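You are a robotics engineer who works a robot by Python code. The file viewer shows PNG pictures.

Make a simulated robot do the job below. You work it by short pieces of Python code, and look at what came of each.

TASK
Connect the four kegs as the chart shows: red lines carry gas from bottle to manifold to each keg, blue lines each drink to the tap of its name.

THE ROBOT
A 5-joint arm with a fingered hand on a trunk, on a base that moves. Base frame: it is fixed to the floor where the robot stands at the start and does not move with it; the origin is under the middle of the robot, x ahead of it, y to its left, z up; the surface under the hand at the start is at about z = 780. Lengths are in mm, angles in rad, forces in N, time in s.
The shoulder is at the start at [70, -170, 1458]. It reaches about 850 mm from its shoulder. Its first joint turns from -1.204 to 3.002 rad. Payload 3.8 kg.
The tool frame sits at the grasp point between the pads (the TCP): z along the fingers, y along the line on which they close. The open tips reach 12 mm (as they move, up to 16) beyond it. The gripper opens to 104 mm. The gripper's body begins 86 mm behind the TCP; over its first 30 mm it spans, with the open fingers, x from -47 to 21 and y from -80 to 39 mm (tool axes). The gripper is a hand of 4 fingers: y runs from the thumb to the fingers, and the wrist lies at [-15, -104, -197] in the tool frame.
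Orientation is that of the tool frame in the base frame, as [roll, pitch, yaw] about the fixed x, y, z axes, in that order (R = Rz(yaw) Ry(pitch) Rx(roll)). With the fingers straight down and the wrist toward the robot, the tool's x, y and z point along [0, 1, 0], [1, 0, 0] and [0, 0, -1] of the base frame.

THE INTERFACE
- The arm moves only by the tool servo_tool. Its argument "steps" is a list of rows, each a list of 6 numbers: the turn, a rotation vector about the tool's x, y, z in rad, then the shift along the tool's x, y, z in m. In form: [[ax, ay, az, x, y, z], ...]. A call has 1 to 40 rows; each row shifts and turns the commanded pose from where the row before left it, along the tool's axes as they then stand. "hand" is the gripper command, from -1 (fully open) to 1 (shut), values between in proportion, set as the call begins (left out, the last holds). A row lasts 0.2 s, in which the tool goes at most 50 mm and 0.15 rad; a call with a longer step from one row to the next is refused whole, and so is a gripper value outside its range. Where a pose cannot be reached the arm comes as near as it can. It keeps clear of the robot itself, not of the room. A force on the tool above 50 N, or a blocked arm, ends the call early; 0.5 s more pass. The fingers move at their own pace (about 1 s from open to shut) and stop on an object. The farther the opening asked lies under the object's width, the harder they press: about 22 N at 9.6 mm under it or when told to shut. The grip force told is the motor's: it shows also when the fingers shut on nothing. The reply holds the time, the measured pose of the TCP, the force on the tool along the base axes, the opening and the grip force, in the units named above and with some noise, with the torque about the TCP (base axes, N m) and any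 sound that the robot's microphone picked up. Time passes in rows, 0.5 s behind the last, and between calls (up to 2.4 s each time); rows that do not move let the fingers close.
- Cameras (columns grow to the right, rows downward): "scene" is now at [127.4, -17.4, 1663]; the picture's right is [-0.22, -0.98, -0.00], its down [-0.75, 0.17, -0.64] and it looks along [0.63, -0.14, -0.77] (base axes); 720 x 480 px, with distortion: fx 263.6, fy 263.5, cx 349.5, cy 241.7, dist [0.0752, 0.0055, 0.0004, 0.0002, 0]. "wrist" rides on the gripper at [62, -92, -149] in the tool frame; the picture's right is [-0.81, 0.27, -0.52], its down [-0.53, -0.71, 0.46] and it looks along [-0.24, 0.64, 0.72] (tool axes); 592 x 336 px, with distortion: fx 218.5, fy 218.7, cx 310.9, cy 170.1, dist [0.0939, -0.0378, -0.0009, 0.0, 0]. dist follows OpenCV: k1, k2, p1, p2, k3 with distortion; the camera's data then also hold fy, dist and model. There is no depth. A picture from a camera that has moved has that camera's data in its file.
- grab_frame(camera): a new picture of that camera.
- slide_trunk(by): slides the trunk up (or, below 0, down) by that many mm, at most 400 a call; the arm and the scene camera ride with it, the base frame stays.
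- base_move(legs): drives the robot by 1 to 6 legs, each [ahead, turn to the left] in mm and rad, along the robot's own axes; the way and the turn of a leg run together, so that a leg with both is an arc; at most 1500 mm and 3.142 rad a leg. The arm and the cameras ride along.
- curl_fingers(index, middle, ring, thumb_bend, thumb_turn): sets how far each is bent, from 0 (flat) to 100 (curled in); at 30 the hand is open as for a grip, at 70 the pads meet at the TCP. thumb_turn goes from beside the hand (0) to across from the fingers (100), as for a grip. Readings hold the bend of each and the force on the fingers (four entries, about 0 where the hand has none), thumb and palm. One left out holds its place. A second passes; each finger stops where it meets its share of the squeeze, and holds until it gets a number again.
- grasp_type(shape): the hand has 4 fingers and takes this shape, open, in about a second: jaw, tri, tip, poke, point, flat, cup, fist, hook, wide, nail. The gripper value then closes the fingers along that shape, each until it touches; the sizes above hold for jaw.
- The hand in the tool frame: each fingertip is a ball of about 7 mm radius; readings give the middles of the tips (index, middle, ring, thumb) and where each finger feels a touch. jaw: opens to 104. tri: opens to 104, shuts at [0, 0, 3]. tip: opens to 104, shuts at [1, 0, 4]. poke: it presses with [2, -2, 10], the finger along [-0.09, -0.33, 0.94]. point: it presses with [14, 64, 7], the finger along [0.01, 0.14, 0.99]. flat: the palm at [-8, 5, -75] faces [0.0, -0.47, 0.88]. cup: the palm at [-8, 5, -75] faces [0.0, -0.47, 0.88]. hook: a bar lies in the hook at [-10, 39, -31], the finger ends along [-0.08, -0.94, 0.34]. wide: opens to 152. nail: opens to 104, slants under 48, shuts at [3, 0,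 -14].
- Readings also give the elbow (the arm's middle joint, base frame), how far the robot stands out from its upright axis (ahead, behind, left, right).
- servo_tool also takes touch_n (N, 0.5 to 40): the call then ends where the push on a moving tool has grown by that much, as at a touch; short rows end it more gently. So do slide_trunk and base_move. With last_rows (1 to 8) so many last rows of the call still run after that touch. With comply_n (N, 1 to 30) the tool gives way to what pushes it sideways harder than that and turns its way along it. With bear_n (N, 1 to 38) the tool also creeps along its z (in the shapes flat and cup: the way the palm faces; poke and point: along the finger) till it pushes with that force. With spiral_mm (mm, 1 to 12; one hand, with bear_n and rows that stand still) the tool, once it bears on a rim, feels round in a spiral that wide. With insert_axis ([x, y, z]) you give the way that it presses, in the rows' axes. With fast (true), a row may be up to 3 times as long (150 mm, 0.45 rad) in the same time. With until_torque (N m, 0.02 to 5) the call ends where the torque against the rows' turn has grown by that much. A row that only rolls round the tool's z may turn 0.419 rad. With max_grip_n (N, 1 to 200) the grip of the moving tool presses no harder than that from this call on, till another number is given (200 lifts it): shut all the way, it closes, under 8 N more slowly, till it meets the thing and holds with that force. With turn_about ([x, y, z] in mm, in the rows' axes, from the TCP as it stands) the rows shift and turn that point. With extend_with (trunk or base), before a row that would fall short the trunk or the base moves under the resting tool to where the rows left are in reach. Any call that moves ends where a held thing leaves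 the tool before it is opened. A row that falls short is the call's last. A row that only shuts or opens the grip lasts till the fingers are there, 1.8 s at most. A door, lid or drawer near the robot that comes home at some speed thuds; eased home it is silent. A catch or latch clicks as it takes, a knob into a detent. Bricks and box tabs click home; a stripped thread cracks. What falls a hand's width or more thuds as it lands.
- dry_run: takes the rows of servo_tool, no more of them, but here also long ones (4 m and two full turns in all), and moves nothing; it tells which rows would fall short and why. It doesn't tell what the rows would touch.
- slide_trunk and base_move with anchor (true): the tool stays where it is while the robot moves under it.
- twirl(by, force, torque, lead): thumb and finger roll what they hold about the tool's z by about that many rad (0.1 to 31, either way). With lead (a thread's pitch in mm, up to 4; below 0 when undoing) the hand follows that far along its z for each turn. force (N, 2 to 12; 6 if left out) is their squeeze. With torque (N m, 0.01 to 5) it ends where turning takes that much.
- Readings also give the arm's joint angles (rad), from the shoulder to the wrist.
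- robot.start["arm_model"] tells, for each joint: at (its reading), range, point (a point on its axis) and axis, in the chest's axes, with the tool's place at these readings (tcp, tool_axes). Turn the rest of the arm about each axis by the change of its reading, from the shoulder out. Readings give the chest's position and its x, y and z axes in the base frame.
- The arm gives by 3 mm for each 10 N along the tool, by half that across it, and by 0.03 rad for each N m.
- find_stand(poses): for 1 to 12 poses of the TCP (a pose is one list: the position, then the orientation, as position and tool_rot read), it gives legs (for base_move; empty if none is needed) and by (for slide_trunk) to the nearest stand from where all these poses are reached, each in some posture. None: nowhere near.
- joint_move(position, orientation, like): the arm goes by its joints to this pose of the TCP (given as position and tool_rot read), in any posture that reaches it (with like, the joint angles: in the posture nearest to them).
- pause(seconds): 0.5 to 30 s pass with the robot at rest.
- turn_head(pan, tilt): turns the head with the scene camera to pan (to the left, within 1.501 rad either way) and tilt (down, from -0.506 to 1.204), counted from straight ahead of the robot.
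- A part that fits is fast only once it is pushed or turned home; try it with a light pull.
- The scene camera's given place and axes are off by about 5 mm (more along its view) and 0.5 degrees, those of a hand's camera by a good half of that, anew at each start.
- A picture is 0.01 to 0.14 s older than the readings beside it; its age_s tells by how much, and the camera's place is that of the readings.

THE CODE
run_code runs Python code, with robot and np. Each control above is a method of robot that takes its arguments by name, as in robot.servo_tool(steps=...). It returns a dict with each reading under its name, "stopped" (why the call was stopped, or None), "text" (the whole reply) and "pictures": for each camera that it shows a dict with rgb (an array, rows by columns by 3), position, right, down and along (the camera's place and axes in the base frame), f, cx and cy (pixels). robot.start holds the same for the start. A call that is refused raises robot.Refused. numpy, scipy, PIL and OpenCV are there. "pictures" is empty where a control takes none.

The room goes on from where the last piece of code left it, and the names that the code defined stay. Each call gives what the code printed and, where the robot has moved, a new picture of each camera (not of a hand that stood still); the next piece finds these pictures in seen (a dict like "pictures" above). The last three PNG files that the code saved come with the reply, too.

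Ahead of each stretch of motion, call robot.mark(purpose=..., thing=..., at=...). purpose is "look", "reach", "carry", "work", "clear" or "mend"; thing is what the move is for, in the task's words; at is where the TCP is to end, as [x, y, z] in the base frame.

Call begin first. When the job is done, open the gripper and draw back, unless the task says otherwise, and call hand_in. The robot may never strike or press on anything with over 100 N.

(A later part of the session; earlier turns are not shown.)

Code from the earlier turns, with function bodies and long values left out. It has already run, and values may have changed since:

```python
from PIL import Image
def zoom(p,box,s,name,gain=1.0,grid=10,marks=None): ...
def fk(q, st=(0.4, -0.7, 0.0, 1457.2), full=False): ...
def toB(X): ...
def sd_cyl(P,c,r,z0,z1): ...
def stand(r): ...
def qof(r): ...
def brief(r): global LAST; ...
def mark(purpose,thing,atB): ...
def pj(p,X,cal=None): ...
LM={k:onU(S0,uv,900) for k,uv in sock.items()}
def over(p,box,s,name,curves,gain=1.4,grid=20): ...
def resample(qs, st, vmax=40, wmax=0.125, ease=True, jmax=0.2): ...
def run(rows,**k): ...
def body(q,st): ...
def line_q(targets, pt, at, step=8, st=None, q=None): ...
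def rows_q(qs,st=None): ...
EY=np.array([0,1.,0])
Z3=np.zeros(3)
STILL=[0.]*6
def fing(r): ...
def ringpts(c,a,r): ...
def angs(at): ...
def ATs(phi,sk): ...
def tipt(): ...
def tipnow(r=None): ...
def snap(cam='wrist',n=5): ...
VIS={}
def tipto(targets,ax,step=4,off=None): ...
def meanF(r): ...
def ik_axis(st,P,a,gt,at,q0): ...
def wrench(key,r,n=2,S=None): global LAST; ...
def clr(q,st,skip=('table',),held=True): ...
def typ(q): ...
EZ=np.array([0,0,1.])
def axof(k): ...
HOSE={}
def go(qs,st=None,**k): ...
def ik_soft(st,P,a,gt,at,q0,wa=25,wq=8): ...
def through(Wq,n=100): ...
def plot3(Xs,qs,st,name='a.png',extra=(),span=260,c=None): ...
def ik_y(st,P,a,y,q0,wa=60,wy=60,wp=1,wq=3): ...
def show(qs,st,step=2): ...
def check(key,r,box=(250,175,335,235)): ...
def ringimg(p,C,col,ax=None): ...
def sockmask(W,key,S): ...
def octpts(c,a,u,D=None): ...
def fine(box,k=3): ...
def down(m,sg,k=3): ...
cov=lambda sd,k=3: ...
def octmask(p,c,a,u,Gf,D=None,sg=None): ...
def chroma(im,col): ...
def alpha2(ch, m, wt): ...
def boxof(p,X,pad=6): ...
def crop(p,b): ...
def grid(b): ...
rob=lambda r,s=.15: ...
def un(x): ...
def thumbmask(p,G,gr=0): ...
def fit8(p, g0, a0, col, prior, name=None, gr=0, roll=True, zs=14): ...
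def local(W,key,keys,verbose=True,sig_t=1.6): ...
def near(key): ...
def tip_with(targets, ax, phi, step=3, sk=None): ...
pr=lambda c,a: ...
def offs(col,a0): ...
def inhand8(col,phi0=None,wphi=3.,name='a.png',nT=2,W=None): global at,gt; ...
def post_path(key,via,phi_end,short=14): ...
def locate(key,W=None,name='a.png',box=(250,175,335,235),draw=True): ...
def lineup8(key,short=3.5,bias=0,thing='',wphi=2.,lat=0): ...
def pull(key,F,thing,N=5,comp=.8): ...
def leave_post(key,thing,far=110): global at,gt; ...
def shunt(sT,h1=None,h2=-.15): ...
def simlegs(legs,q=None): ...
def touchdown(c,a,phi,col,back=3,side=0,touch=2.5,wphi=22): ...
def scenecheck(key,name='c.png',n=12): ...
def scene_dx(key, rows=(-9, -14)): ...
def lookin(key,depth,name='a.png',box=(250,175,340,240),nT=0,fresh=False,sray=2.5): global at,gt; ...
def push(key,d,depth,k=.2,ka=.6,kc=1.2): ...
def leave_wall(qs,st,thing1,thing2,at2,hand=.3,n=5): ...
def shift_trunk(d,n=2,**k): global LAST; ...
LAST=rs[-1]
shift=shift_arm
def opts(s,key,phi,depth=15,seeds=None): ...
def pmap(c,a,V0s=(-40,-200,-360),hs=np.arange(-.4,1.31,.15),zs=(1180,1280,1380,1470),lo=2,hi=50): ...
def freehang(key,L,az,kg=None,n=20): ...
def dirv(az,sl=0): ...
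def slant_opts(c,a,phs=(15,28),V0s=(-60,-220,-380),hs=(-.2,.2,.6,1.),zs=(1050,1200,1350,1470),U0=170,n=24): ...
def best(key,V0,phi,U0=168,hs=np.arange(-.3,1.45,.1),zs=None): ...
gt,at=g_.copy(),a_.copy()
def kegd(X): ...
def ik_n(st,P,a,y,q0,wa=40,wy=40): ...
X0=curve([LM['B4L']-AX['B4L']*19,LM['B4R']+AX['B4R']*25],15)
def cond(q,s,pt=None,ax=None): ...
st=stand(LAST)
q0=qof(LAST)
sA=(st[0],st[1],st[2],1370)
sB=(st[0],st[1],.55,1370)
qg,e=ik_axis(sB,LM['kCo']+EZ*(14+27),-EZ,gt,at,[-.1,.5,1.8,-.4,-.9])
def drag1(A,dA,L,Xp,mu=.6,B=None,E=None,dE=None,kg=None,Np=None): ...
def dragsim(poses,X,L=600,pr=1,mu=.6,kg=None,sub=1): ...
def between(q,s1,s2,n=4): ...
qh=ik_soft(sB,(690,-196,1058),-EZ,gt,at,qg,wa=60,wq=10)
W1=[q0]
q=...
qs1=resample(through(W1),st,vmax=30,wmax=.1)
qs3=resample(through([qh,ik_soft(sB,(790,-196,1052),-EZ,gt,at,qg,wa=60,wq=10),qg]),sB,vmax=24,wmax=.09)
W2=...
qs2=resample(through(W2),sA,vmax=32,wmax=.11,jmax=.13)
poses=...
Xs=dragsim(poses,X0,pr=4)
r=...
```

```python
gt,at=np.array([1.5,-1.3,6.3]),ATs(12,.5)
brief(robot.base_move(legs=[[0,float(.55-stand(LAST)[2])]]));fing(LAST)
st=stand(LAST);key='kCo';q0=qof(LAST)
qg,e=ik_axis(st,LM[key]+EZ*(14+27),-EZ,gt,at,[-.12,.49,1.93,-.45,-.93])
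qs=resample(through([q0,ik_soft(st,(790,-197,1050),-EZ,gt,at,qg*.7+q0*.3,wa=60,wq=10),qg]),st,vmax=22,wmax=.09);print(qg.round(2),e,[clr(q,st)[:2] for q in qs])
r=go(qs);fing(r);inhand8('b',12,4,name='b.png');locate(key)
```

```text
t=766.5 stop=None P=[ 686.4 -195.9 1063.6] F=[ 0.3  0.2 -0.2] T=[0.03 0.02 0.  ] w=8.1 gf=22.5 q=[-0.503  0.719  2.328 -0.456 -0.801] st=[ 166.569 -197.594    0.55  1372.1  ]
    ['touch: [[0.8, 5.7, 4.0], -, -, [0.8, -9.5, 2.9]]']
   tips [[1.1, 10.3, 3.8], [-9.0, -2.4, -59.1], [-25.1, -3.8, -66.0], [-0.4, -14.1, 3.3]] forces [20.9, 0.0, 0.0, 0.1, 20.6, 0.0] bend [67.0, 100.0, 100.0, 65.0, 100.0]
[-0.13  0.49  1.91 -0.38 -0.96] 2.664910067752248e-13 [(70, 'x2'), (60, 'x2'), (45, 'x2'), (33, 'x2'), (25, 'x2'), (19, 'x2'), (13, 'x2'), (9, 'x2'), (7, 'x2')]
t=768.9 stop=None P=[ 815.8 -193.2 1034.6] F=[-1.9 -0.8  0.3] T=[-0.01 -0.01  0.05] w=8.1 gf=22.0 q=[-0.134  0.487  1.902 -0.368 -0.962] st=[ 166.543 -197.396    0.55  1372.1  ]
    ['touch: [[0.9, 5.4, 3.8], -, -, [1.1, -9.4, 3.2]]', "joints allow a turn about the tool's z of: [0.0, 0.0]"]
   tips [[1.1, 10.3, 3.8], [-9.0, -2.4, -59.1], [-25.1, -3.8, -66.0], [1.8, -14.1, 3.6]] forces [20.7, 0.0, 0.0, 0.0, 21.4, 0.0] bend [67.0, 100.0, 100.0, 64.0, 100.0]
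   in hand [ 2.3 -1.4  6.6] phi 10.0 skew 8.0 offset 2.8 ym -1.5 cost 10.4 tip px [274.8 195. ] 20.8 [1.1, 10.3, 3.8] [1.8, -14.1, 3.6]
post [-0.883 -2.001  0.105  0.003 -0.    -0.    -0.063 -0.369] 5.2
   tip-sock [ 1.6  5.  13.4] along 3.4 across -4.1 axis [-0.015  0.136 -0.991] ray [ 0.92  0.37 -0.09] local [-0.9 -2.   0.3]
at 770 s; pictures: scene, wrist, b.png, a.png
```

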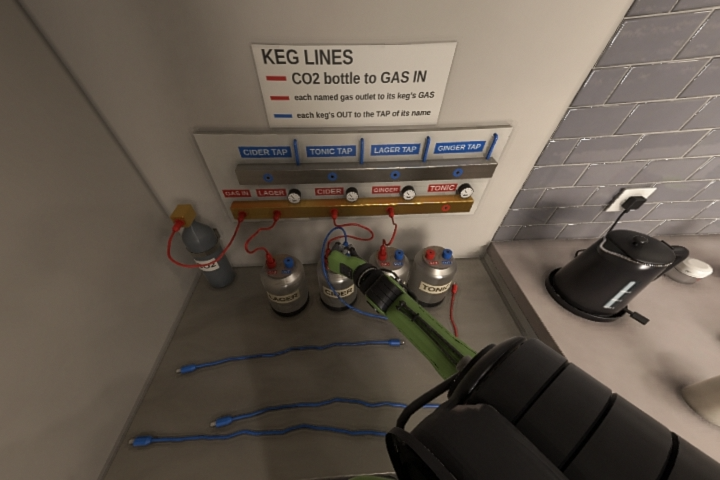

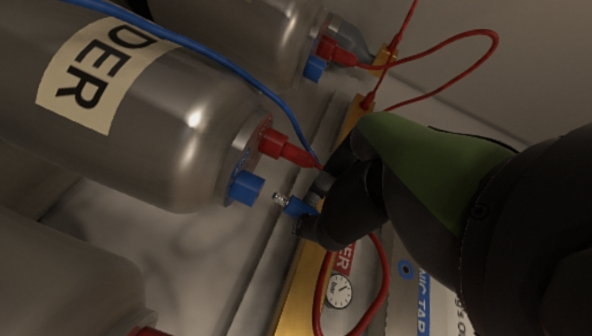

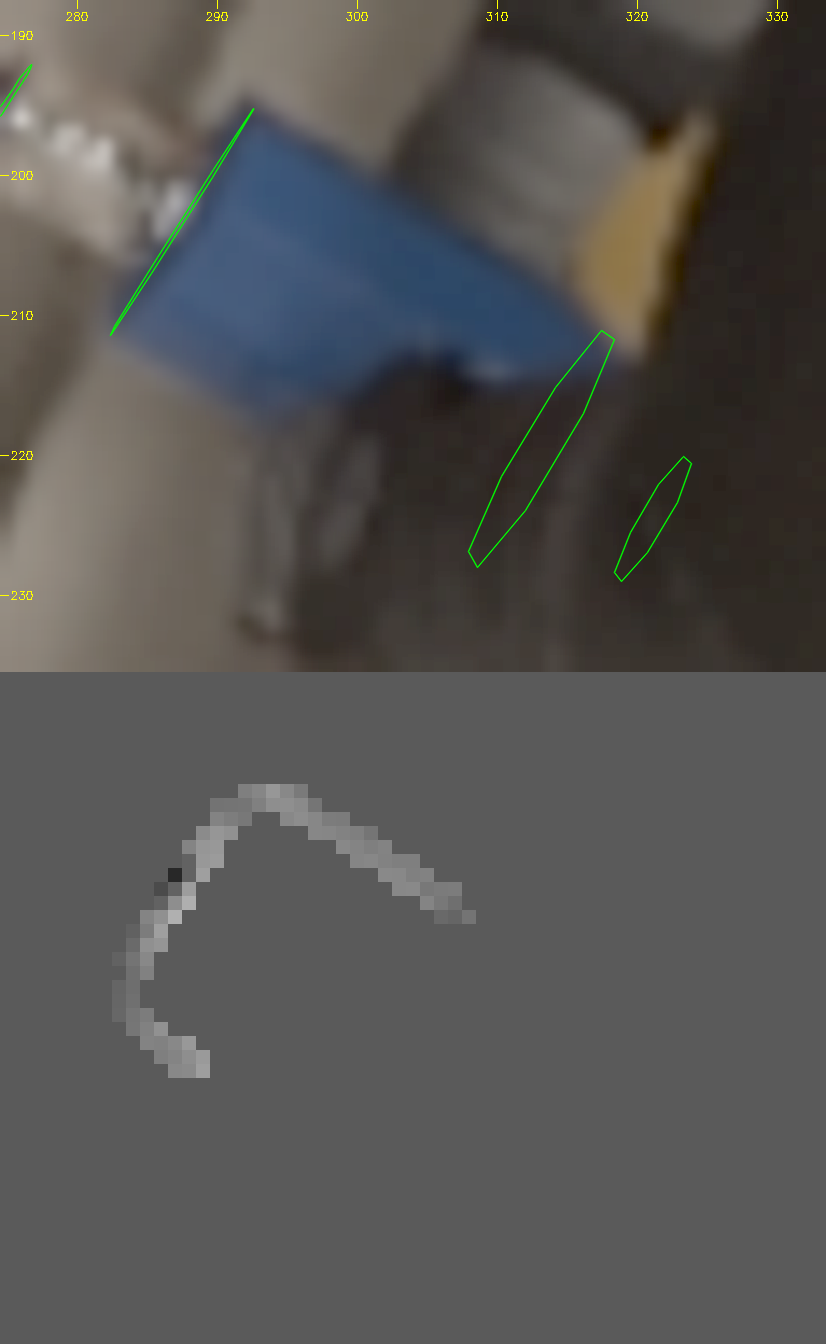

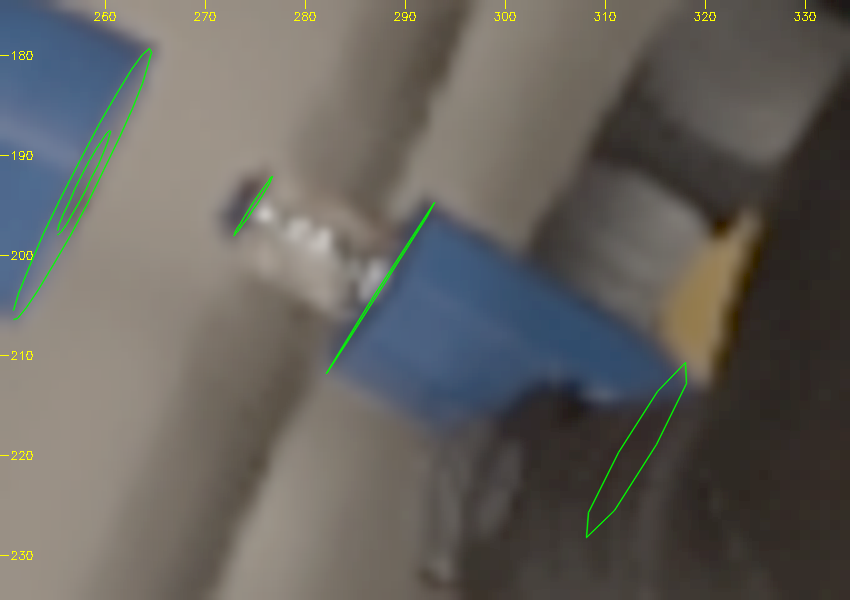

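```python
S=snap('scene',10);Image.fromarray(zoom(S,(300,200,420,330),8,None,1.7,20)).save('a.png')
W=snap(n=6);Image.fromarray(zoom(W,(0,0,592,336),2.4,None,1.7,50)).save('b.png')
rs=[robot.pause(seconds=.5) for _ in range(2)];LAST=rs[-1];print([meanF(x).round(1) for x in rs],[toB(x['ft_torque']).round(2) for x in rs])
```

```text
[array([-0.4, -0.5,  0.2]), array([-0.9, -0.7, -0.2])] [array([-0.01, -0.05, -0.01]), array([ 0.01, -0.04,  0.02])]
at 771 s; pictures: scene, wrist, a.png, b.png
```

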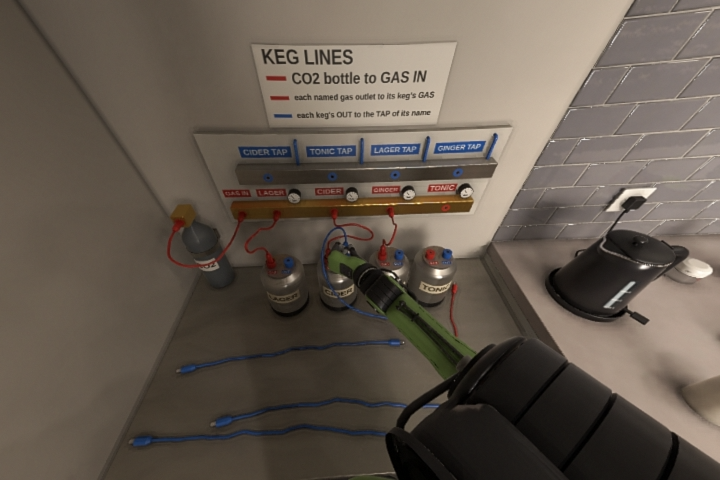

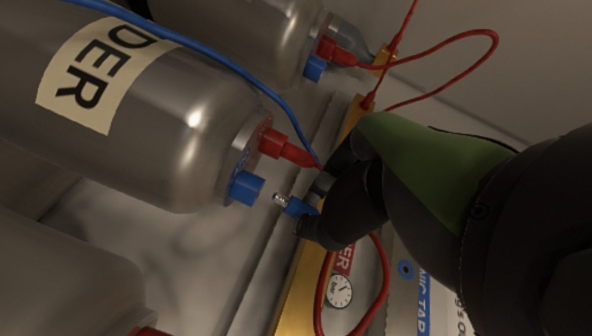

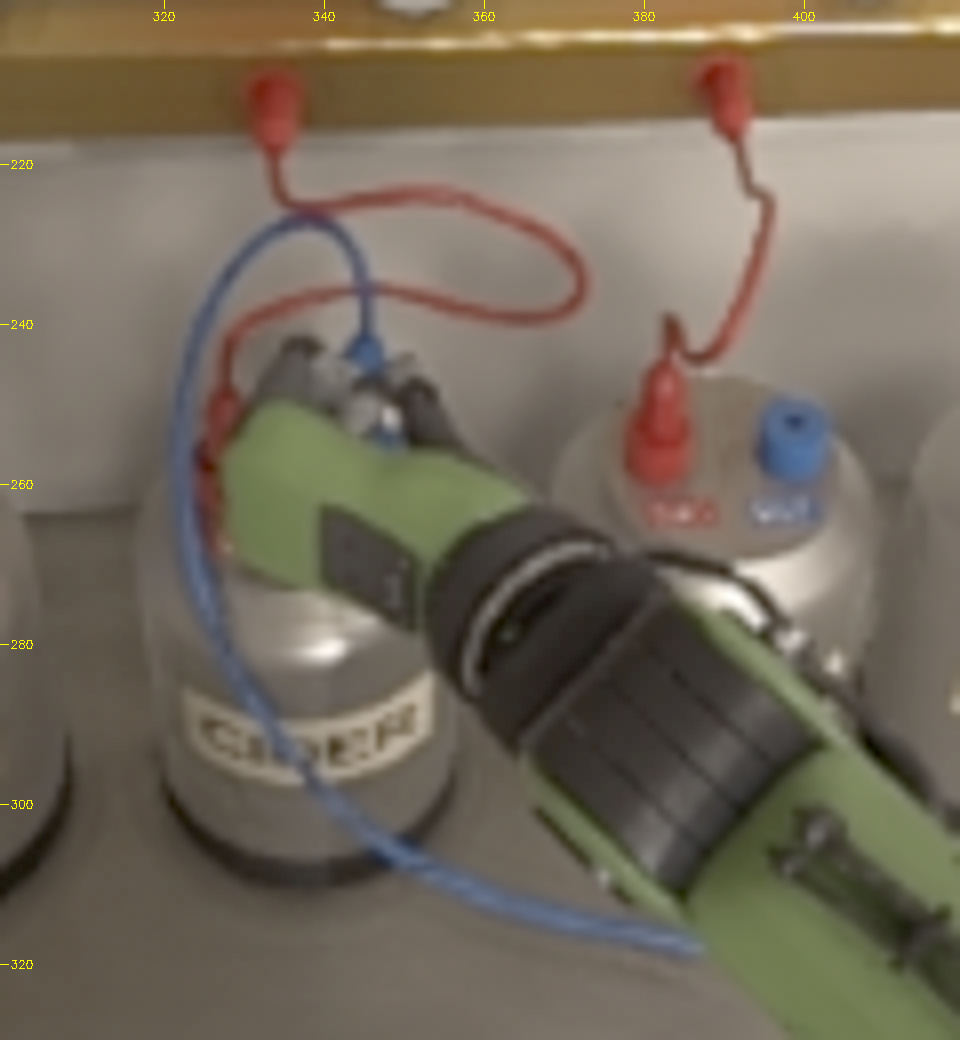

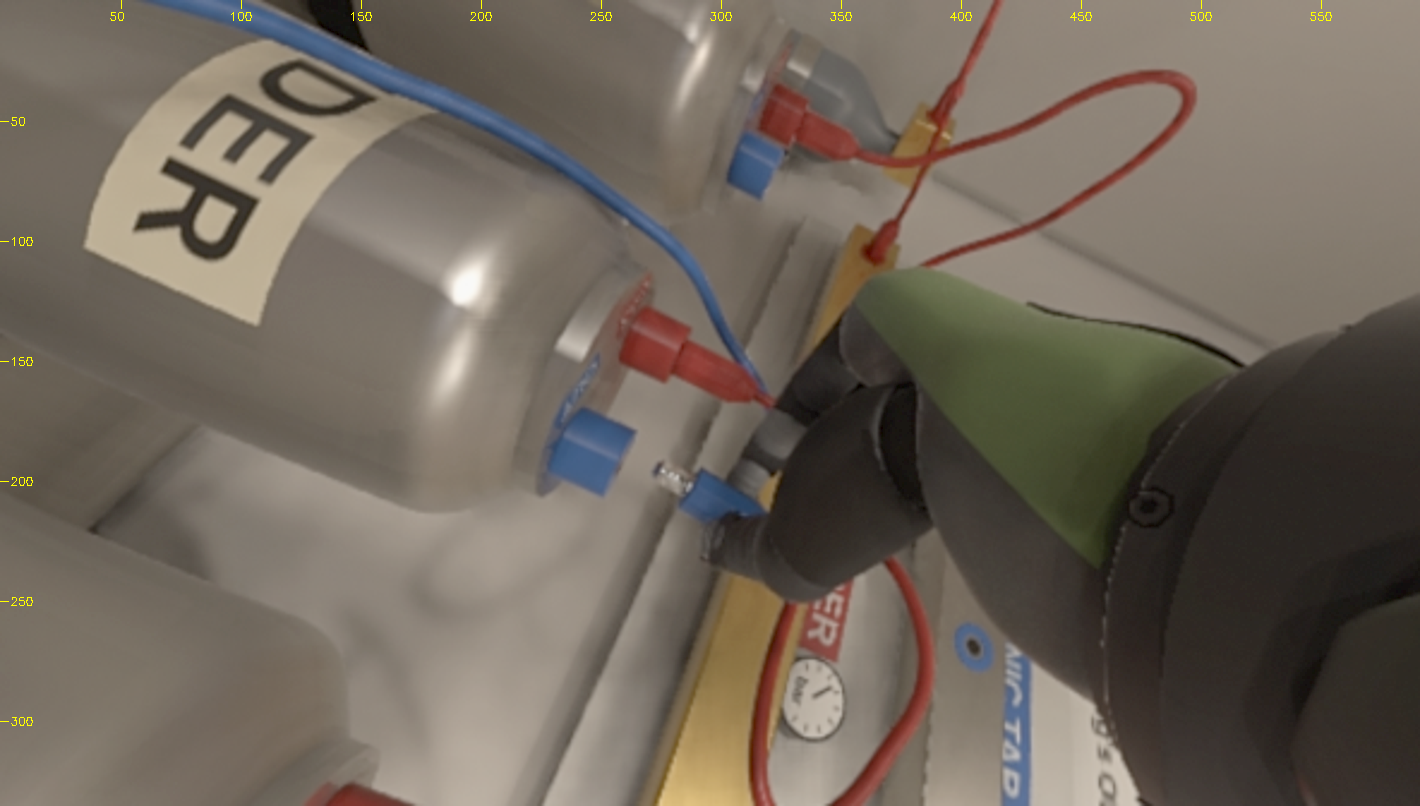

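```python
def redgap(q,s,key):
    g=LM[key[:2]+'g'];P,r=body(q,s);d=sd_cyl(P,g[:2],8.5,970,1028)-r;return round(d[:25].min(),1),int(d[:25].argmin())
st=stand(LAST)
for sk in (0,4,8):
    for ph in (10,14):
        for dep in (-3,13):
            a_=ATs(ph,sk);q,e=ik_axis(st,LM[key]+EZ*(27-dep),-EZ,gt,a_,qof(LAST));R=fk(q,st)[1];print(sk,ph,dep,q.round(2),R[:,1].round(2),redgap(q,st,key),clr(q,st,('table','x2')),round(cond(q,st)))
inhand8('b',11,4,name='b.png',nT=0);locate(key)
```

```text
0 10 -3 [-0.15  0.48  1.85 -0.27 -0.98] [0.1 1.  0. ] (np.float64(17.9), 18) (26, 'kegC', 18) 57
0 10 13 [-0.15  0.46  1.8  -0.22 -1.01] [0.1 1.  0. ] (np.float64(15.3), 19) (15, 'kegC', 18) 60
0 14 -3 [-0.13  0.47  1.89 -0.39 -0.95] [0.14 0.99 0.  ] (np.float64(15.4), 18) (28, 'kegC', 18) 55
0 14 13 [-0.13  0.45  1.84 -0.34 -0.97] [0.14 0.99 0.  ] (np.float64(12.1), 19) (15, 'kegC', 18) 58
4 10 -3 [-0.14  0.46  1.88 -0.36 -1.05] [ 0.12  0.99 -0.07] (np.float64(15.5), 19) (24, 'kegC', 18) 61
4 10 13 [-0.14  0.44  1.83 -0.3  -1.08] [ 0.12  0.99 -0.07] (np.float64(13.8), 19) (13, 'kegC', 18) 63
4 14 -3 [-0.11  0.45  1.91 -0.48 -1.02] [ 0.16  0.98 -0.07] (np.float64(13.4), 19) (25, 'kegC', 18) 59
4 14 13 [-0.12  0.43  1.86 -0.42 -1.04] [ 0.15  0.99 -0.07] (np.float64(10.7), 19) (13, 'kegC', 18) 62
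8 10 -3 [-0.12  0.45  1.89 -0.44 -1.12] [ 0.13  0.98 -0.14] (np.float64(13.5), 19) (22, 'kegC', 18) 64
8 10 13 [-0.12  0.43  1.85 -0.38 -1.14] [ 0.13  0.98 -0.14] (np.float64(12.7), 19) (11, 'kegC', 18) 66
8 14 -3 [-0.09  0.43  1.92 -0.56 -1.09] [ 0.17  0.98 -0.14] (np.float64(11.2), 19) (23, 'kegC', 18) 64
8 14 13 [-0.1   0.42  1.88 -0.5  -1.1 ] [ 0.16  0.98 -0.14] (np.float64(9.5), 19) (11, 'kegC', 18) 65
   in hand [ 1.8 -1.4  6.6] phi 9.3 skew 5.6 offset 3.0 ym -1.5 cost 7.8 tip px [274.7 196.1] 20.8 [1.1, 10.3, 3.8] [0.9, -14.4, 2.9]
post [-0.822 -1.917  0.092  0.003  0.    -0.    -0.06  -0.329] 5.2
   tip-sock [ 1.3  3.9 13.8] along 2.7 across -3.1 axis [-0.032  0.097 -0.995] ray [ 0.92  0.37 -0.09] local [-0.8 -1.9  0.3]
at 771 s; pictures: b.png, a.png
```

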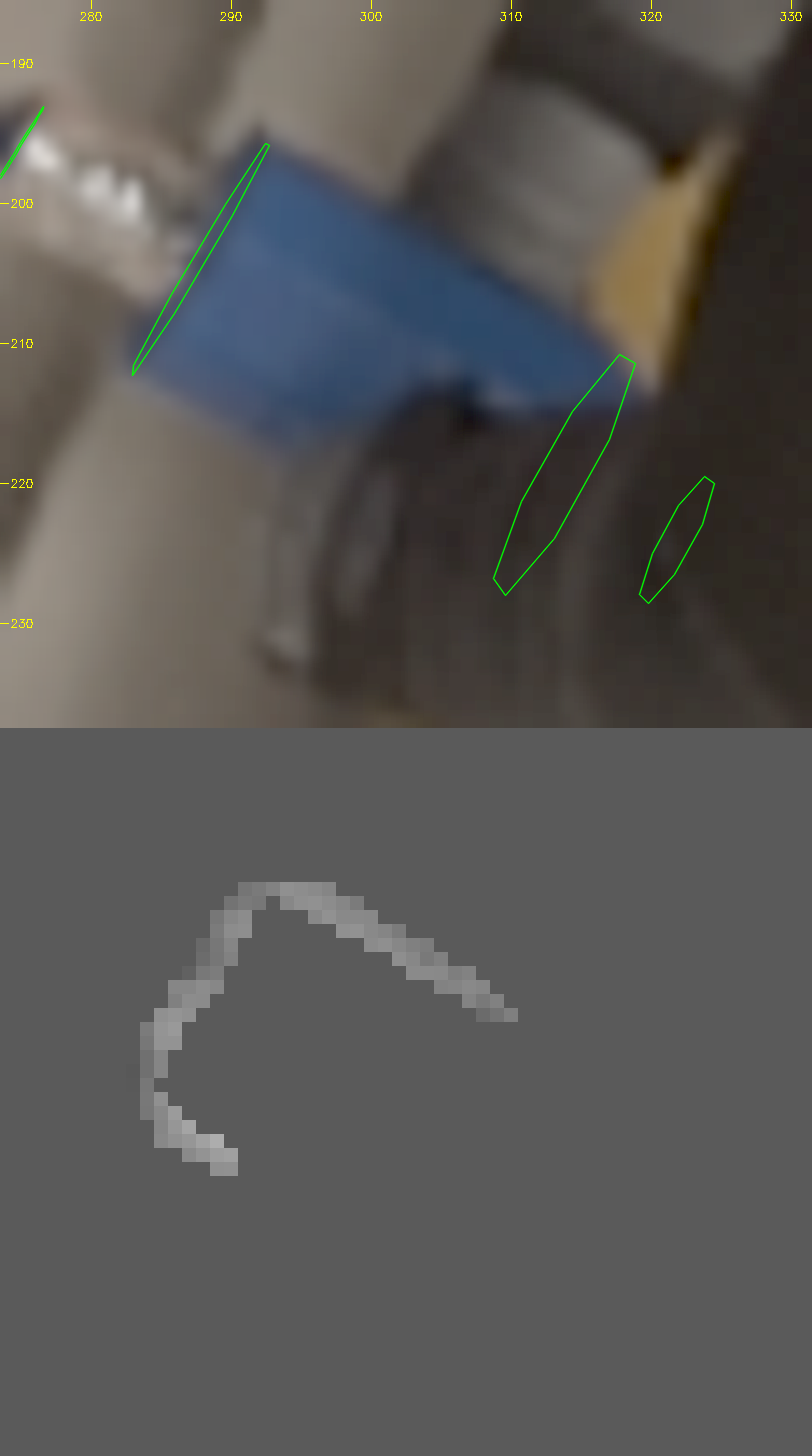

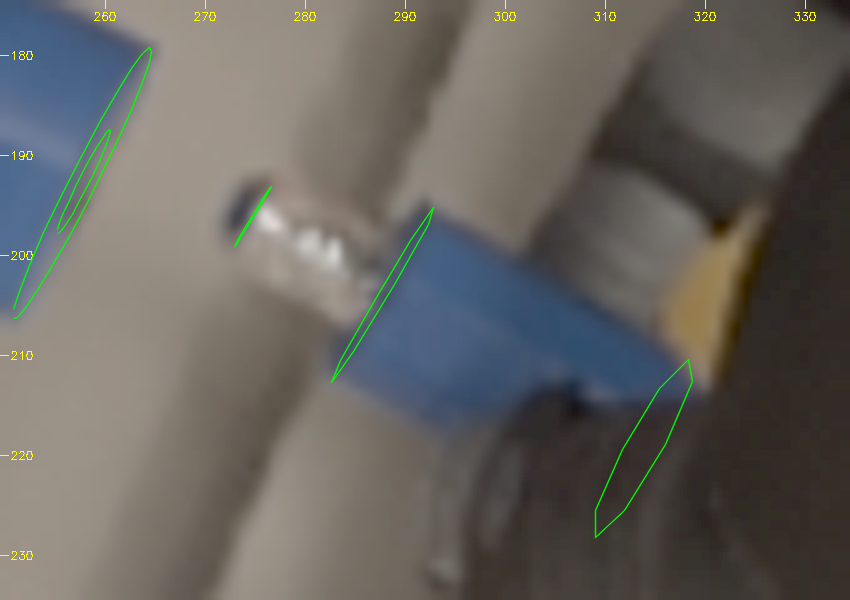

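```python
at=ATs(10,5.6);locate(key,draw=False);lineup8(key,short=4.5,thing='blue CIDER line plug into the CIDER keg OUT post',wphi=3)
```

```text
post [-0.822 -1.917  0.092  0.003  0.    -0.    -0.06  -0.329] 5.2
   tip-sock [ 1.7  3.9 13.8] along 3.0 across -3.0 axis [-0.02   0.095 -0.995] ray [ 0.92  0.37 -0.09] local [-0.8 -1.9  0.3]
t=772.2 stop=None P=[ 813.7 -195.2 1025.5] F=[-0.1 -0.3  0.4] T=[-0.01 -0.03  0.  ] w=8.1 gf=21.8 q=[-0.136  0.464  1.894 -0.394 -1.075] st=[ 166.543 -197.396    0.55  1372.1  ]
    ['touch: [[1.5, 6.1, 4.3], -, -, [1.6, -9.6, 2.4]]', "joints allow a turn about the tool's z of: [0.0, 0.0]"]
   in hand [ 1.7 -1.6  6.3] phi 5.5 skew 3.2 offset 2.8 ym -1.6 cost 13.4 tip px [274.9 196.3] 20.9 [1.1, 10.3, 3.8] [0.9, -14.4, 2.9]
post [-0.611 -2.875  0.93   0.003 -0.001 -0.001 -0.063 -0.472] 5.1
   tip-sock [-2.4 -0.7  5.1] along -2.5 across -0.3 axis [-0.085 -0.032 -0.996] ray [ 0.92  0.39 -0.06] local [-0.5 -3.   1.3]
at 773 s; pictures: scene, wrist, b.png, a.png
```

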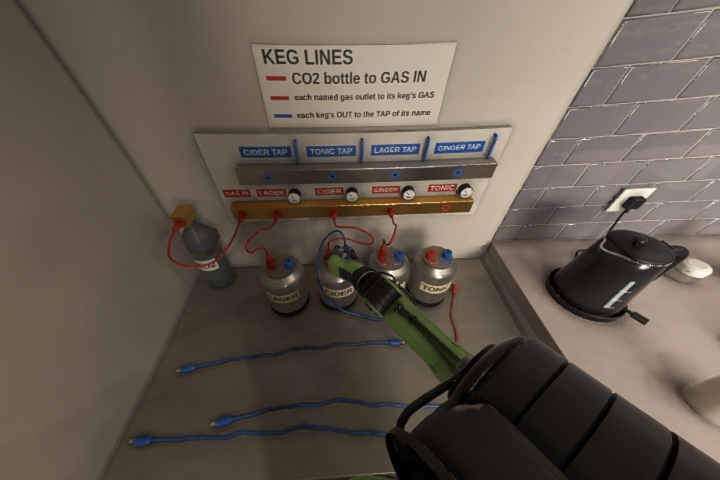

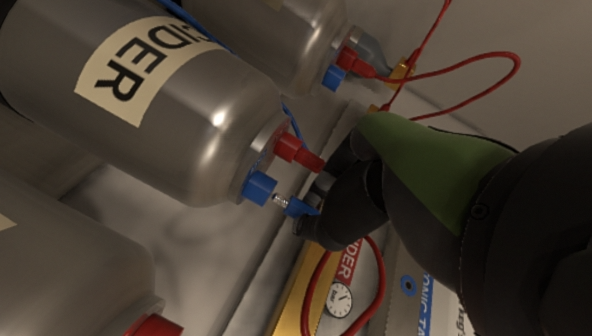

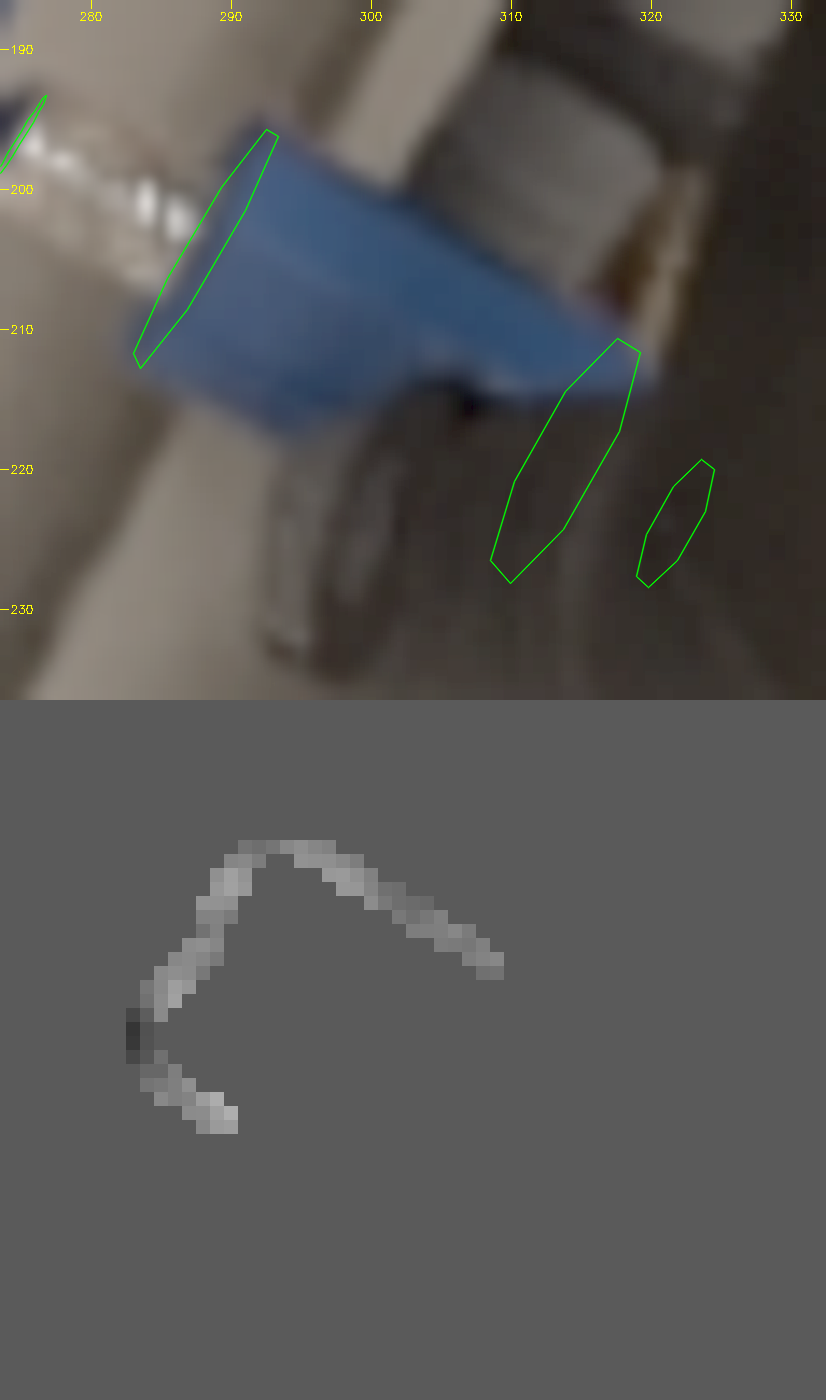

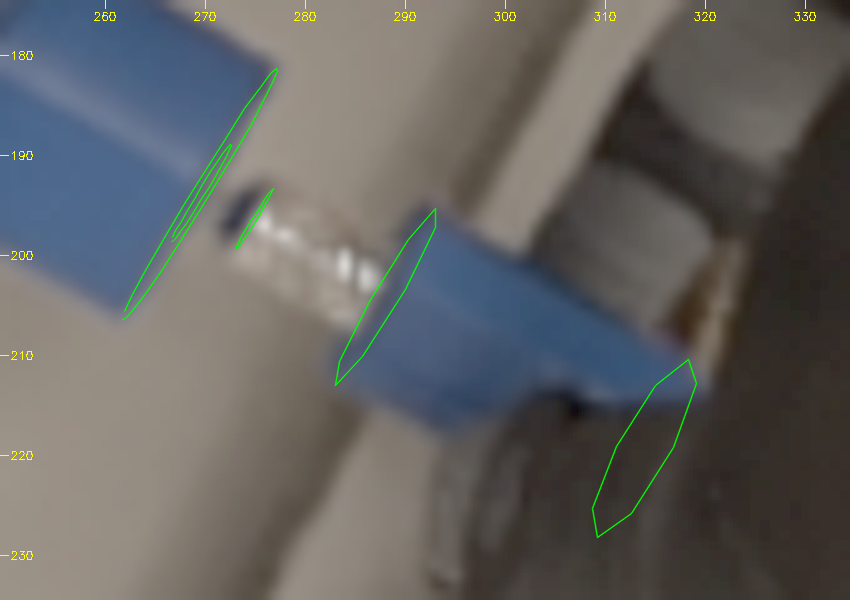

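```python
W=snap(n=10);P,R=W['pose'];S_=local(W,key,None,False);sockmask(W,key,S_);ym=-1.55
for ph in (-10,-5,0,5,10):
    g_,a_=fit8(W,[1.7,ym,6.3],ATs(ph,1),'b',lambda g,a:[(g[1]-ym)/.3,(np.degrees(np.arctan2(a[2],a[0]))-ph)/.3]);d=P+R@(g_+a_*27)-S_;print(g_.round(1),angs(a_),round(fit8.cost,1),d.round(1),'along',round(d@VIS['rd'],1),'across',round(d@VIS['lat'],1))
Image.fromarray(zoom(W,(262,184,326,226),20,None,2.3,5)).save('a.png')
S=snap('scene',16);uv=pj(S,P+R@gt);b=(int(uv[0])-13,int(uv[1])-18,int(uv[0])+13,int(uv[1])+12);ims=[]
for ph in (-5,10):
    a_=ATs(ph,0);g0=np.array([1.1,ym,3.6])+a_*1.2+np.array([-a_[2],0,a_[0]])*2.7;cc=P+R@g0+LM[key]-S_;X=octpts(cc,R@a_,R[:,1]);ims.append(over(S,b,22,None,[X[list(range(i,i+8))+[i]] for i in(8,16)]+[ringpts(LM['kGo'],EZ,12),np.array([cc,cc-R@a_*45])],1.8,5))
Image.fromarray(np.hstack(ims)).save('b.png')
```

```text
[ 1.7 -1.3  7.4] phi -9.7 skew -5.1 62.0 [-8.6 -3.3  6.8] along -9.3 across -0.3
[ 1.7 -1.5  7.1] phi -4.5 skew -1.5 45.5 [-6.4 -2.2  5.9] along -6.8 across -0.5
[ 1.6 -1.4  6.6] phi 0.3 skew 0.6 22.2 [-4.6 -1.4  5.5] along -4.8 across -0.4
[ 1.6 -1.5  6.3] phi 5.0 skew 2.8 11.7 [-2.6 -0.7  5.1] along -2.7 across -0.3
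[ 1.7 -1.5  6.2] phi 9.7 skew 4.9 14.9 [-0.4 -0.   4.9] along -0.4 across -0.1
at 773 s; pictures: a.png, b.png
```

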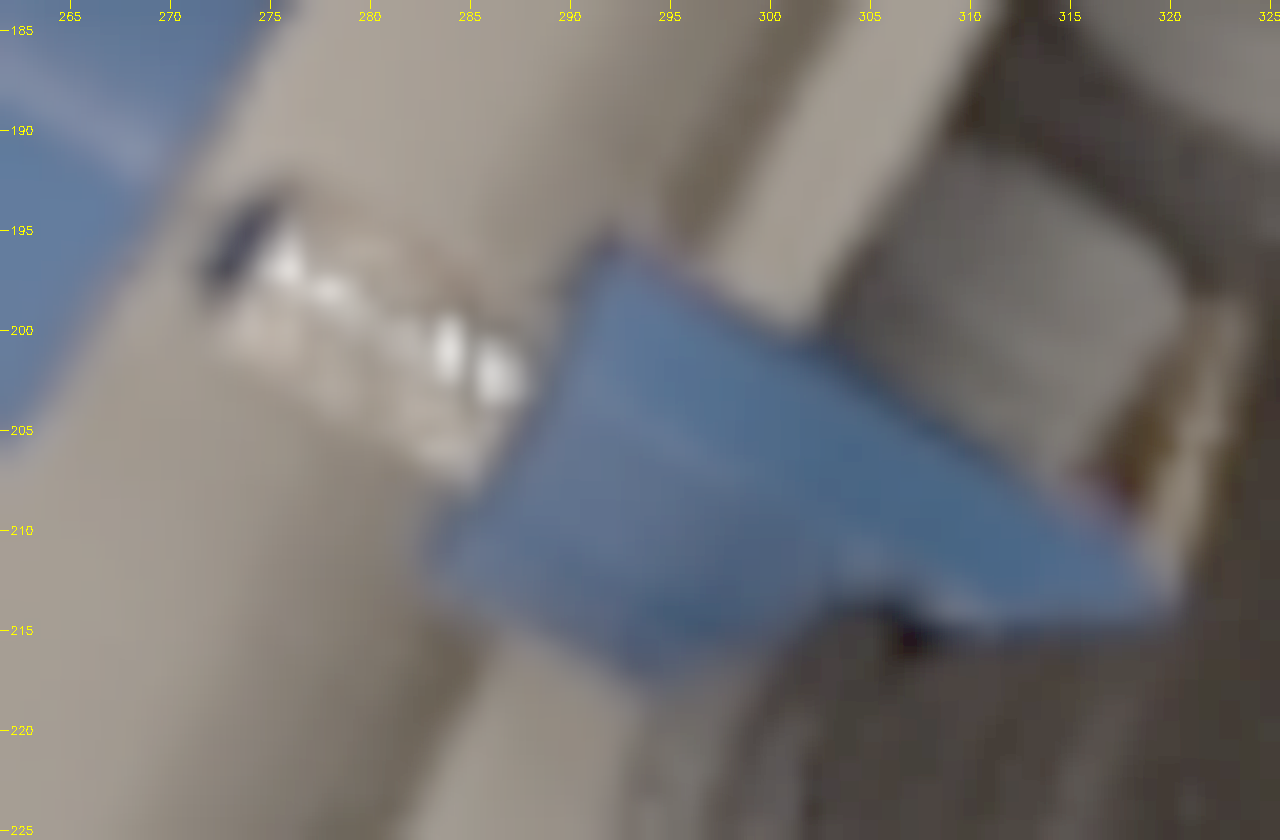

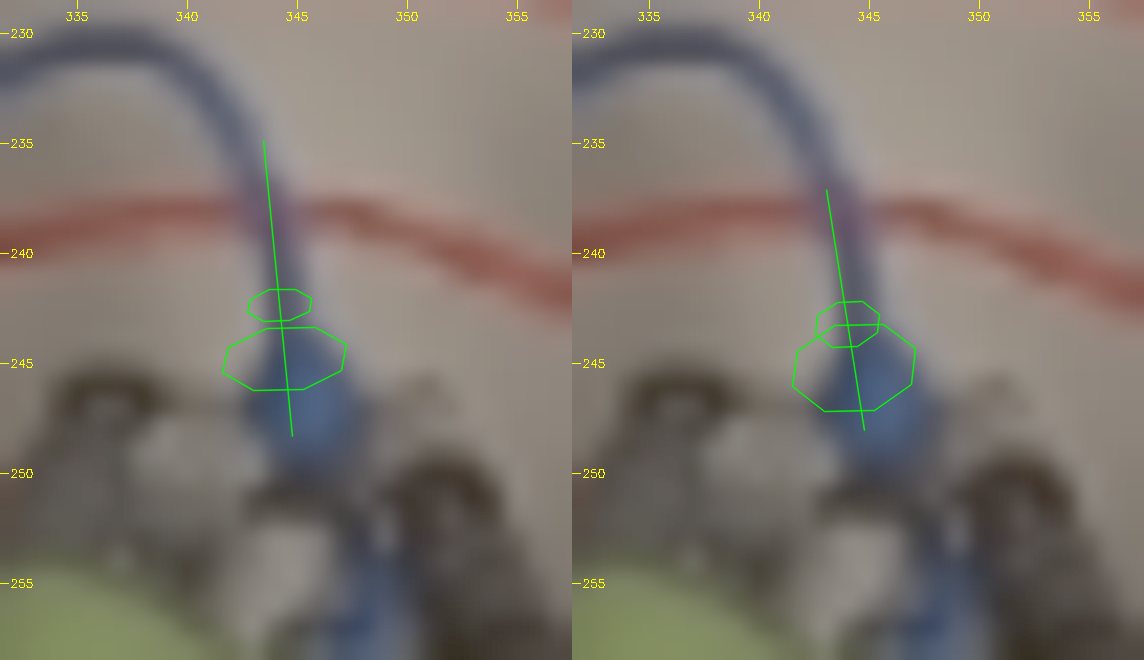

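```python
def enter2(key,corr=Z3,short=2.5,depth=9,touch=2.5):
    ax=axof(key);S=LM[key]+np.array(corr,float);t0=tipnow()[0]
    qs=tipto([S-ax*short,S+ax*depth],ax,1.6);r=run(rows_q(qs),touch_n=touch)
    print('   depth',round((tipnow()[0]-VIS['off']-LM[key])@ax,1));return r
gt,at=np.array([1.6,-1.5,6.3]),ATs(6,3.2);VIS['W']=W;locate(key,draw=False)
r=enter2(key,short=3.)
F,M=check(key,r)
```

```text
post [ 0.804 -1.18   1.78   0.002 -0.002 -0.001 -0.016  0.02 ] 4.1
   tip-sock [-3.6 -2.2  4.1] along -4.1 across 0.6 axis [-0.076 -0.032 -0.997] ray [ 0.92  0.39 -0.05] local [ 0.9 -1.4  2.3]
t=774.8 stop=stopped in row 8: the force on the tool changed by as much as was asked; the commanded pose now lies on the row's line, as far along as the tool got P=[ 814.5 -192.6 1020.3] F=[-0.1 -1.   1.1] T=[ 0.05 -0.06  0.04] w=8.1 gf=21.8 q=[-0.155  0.469  1.827 -0.218 -1.089] st=[ 166.518 -197.197    0.55  1372.1  ]
    ['touch: [[0.7, 6.3, 3.8], -, -, [0.3, -9.4, 3.0]]', "joints allow a turn about the tool's z of: [0.0, 0.0]", "stopped in row 8: the force on the tool changed by as much as was asked; the commanded pose now lies on the row's line, as far along as the tool got"]
   depth 1.2
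   F [-0.4  0.6  0.1] M [ 14. -72.  42.] [] tip-sock [0.9 1.4 0.3] 21.4
at 775 s; pictures: scene, wrist, a.png
```

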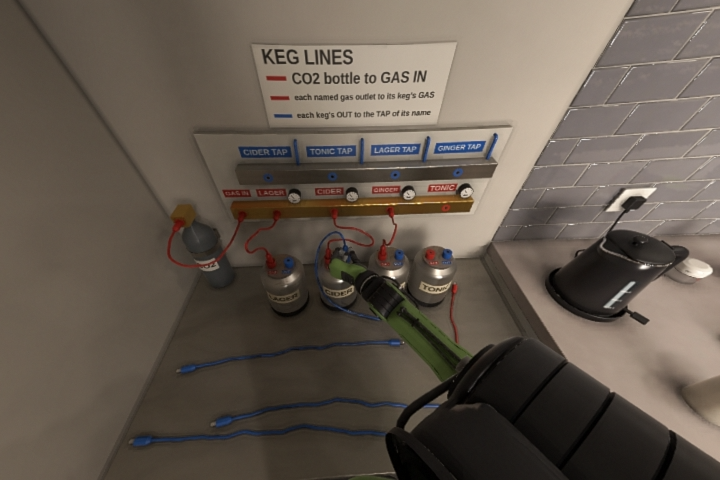

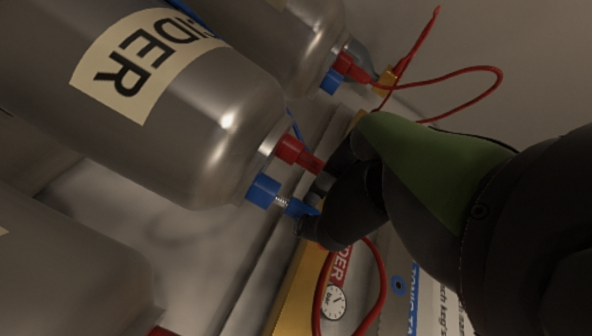

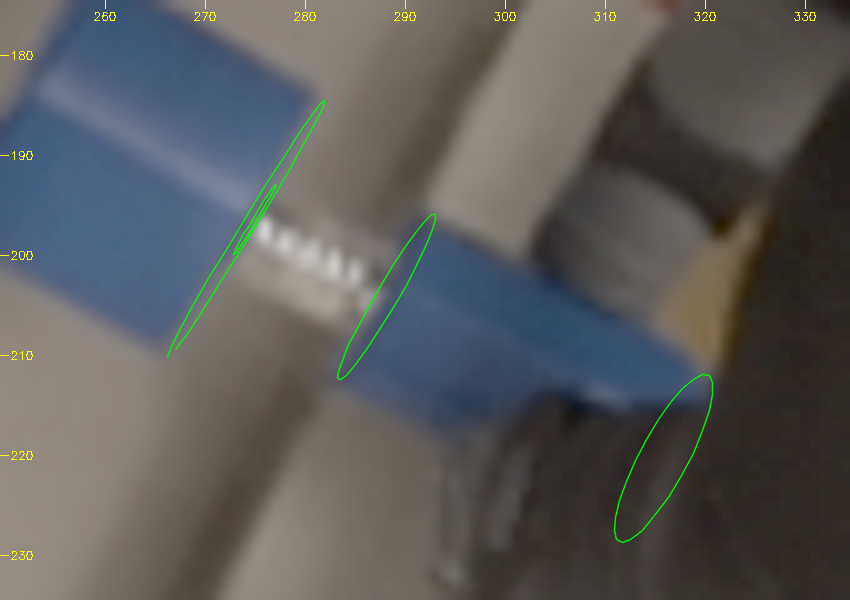

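```python
r=shift(-EZ*4.5-VIS['rd']*.7-EY*.4,3);F,M,h=wrench(key,r,1,S=VIS['S']);print(F.round(1),M.round(),h);lookin(key,3)
```

```text
[0.1 1.1 5.1] [  5. -31.  18.] []
   in hand [ 1.2 -2.2  5.1] phi 9.9 skew 1.3 tip-sock [ 1.5  0.5 -0.6] lean [-1.7  1.  -0. ] along -1.2 across -1.6 cost 14.4
at 777 s; pictures: scene, wrist, a.png
```

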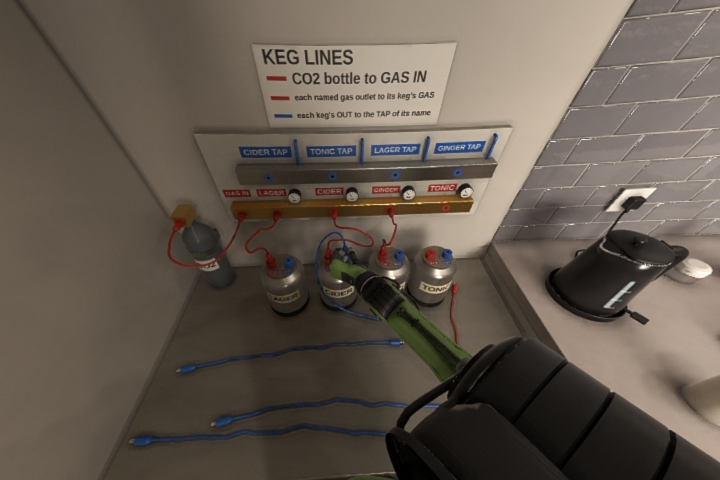

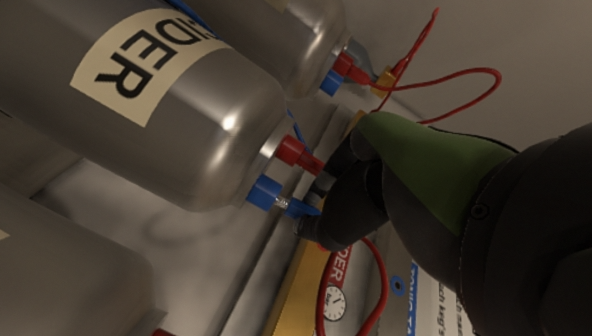

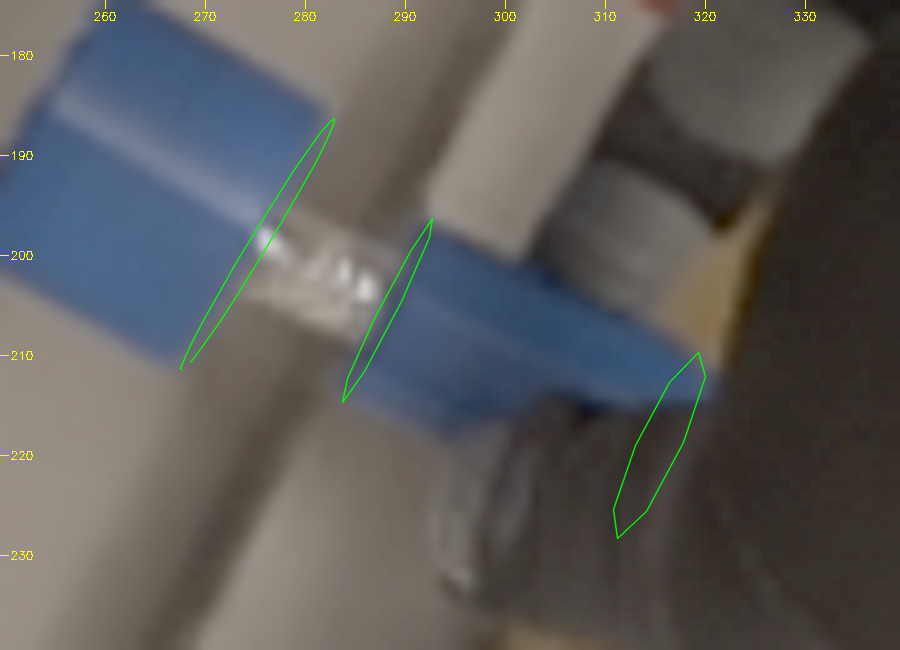

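```python
def ease(key,corr,up=2.5,down=4.):
    global LAST
    ax=axof(key);t,aa=tipnow();corr=np.array(corr,float)
    qs=line_q([(t-ax*up+corr*.7,aa),(t-ax*up+corr,aa),(t+corr+ax*(down-up),aa)],tipt(),at,1.6);r=robot.servo_tool(steps=rows_q(qs)+[STILL]*3);LAST=r
    F,M,h=wrench(key,r,1,S=VIS['S']);print('  F',F.round(1),'M',M.round(),h);return F,M
F,M=ease(key,-VIS['e']*.7,2.5,4.);lookin(key,3)
```

```text
F [0.1 2.4 3.2] M [  8. -43.  -8.] []
   in hand [ 1.7 -1.7  5.4] phi 8.5 skew 1.7 tip-sock [ 2.3  0.7 -2.6] lean [-1.2  0.7 -0. ] along -0.7 across -1.1 cost 22.6
at 779 s; pictures: scene, wrist, a.png
```

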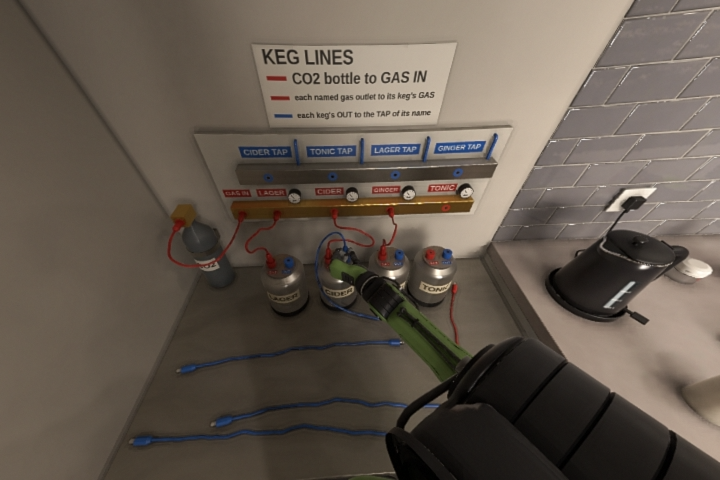

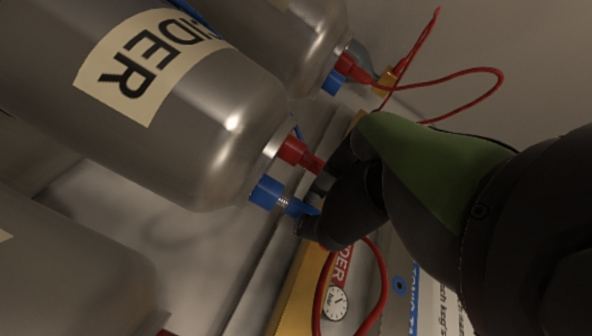

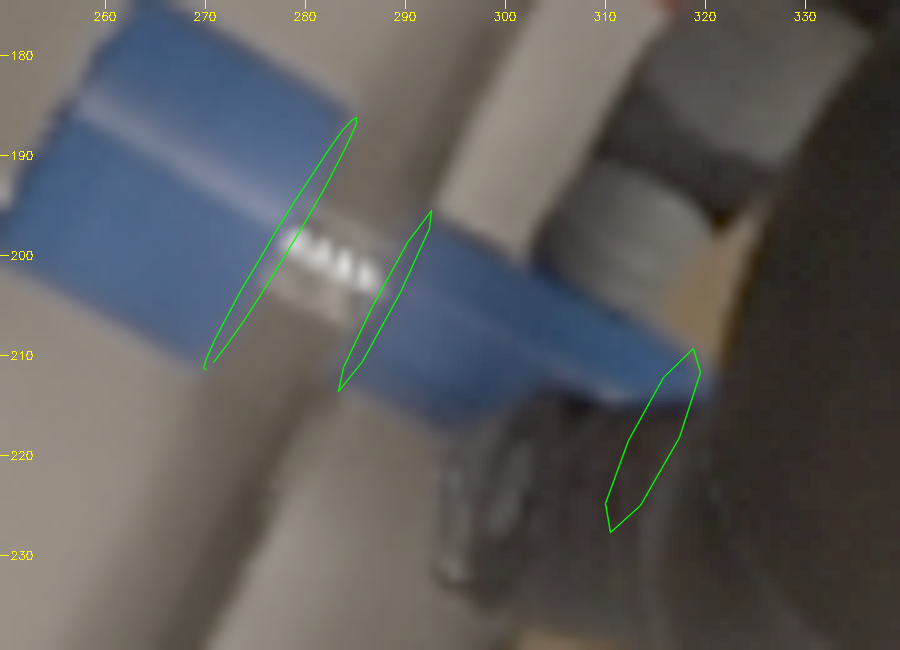

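```python
VIS['e']*=.5
F,M,sn=push(key,6,6,k=.08,ka=.6,kc=.6)
if not sn: F,M,sn=push(key,5.5,9,k=.12,ka=.4,kc=.6)
```

```text
cmd [ 0.3 -0.7 -6. ] F [0.9 1.7 9. ] M [ 58. -12.   4.] [] [1.1, 10.3, 3.8] [-0.7, -14.4, 1.9] 21.9 None
   in hand [ 0.9 -1.4  6. ] phi 4.2 skew -0.8 tip-sock [ 0.7  0.  -5.6] lean [ 0.7  1.5 -0. ] along 1.2 across -1.0 cost 17.0
  cmd [-0.2 -1.4 -5.5] F [ 0.   2.6 13. ] M [ 41. -17.  26.] [] [1.1, 10.3, 3.8] [-0.7, -14.4, 1.9] 22.0 None
   in hand [ 0.4 -1.5  5.7] phi 3.8 skew -1.1 tip-sock [ 0.8 -0.  -6.8] lean [ 0.6  1.2 -0. ] along 1.0 across -0.8 cost 18.2
at 783 s; pictures: scene, wrist, a.png
```

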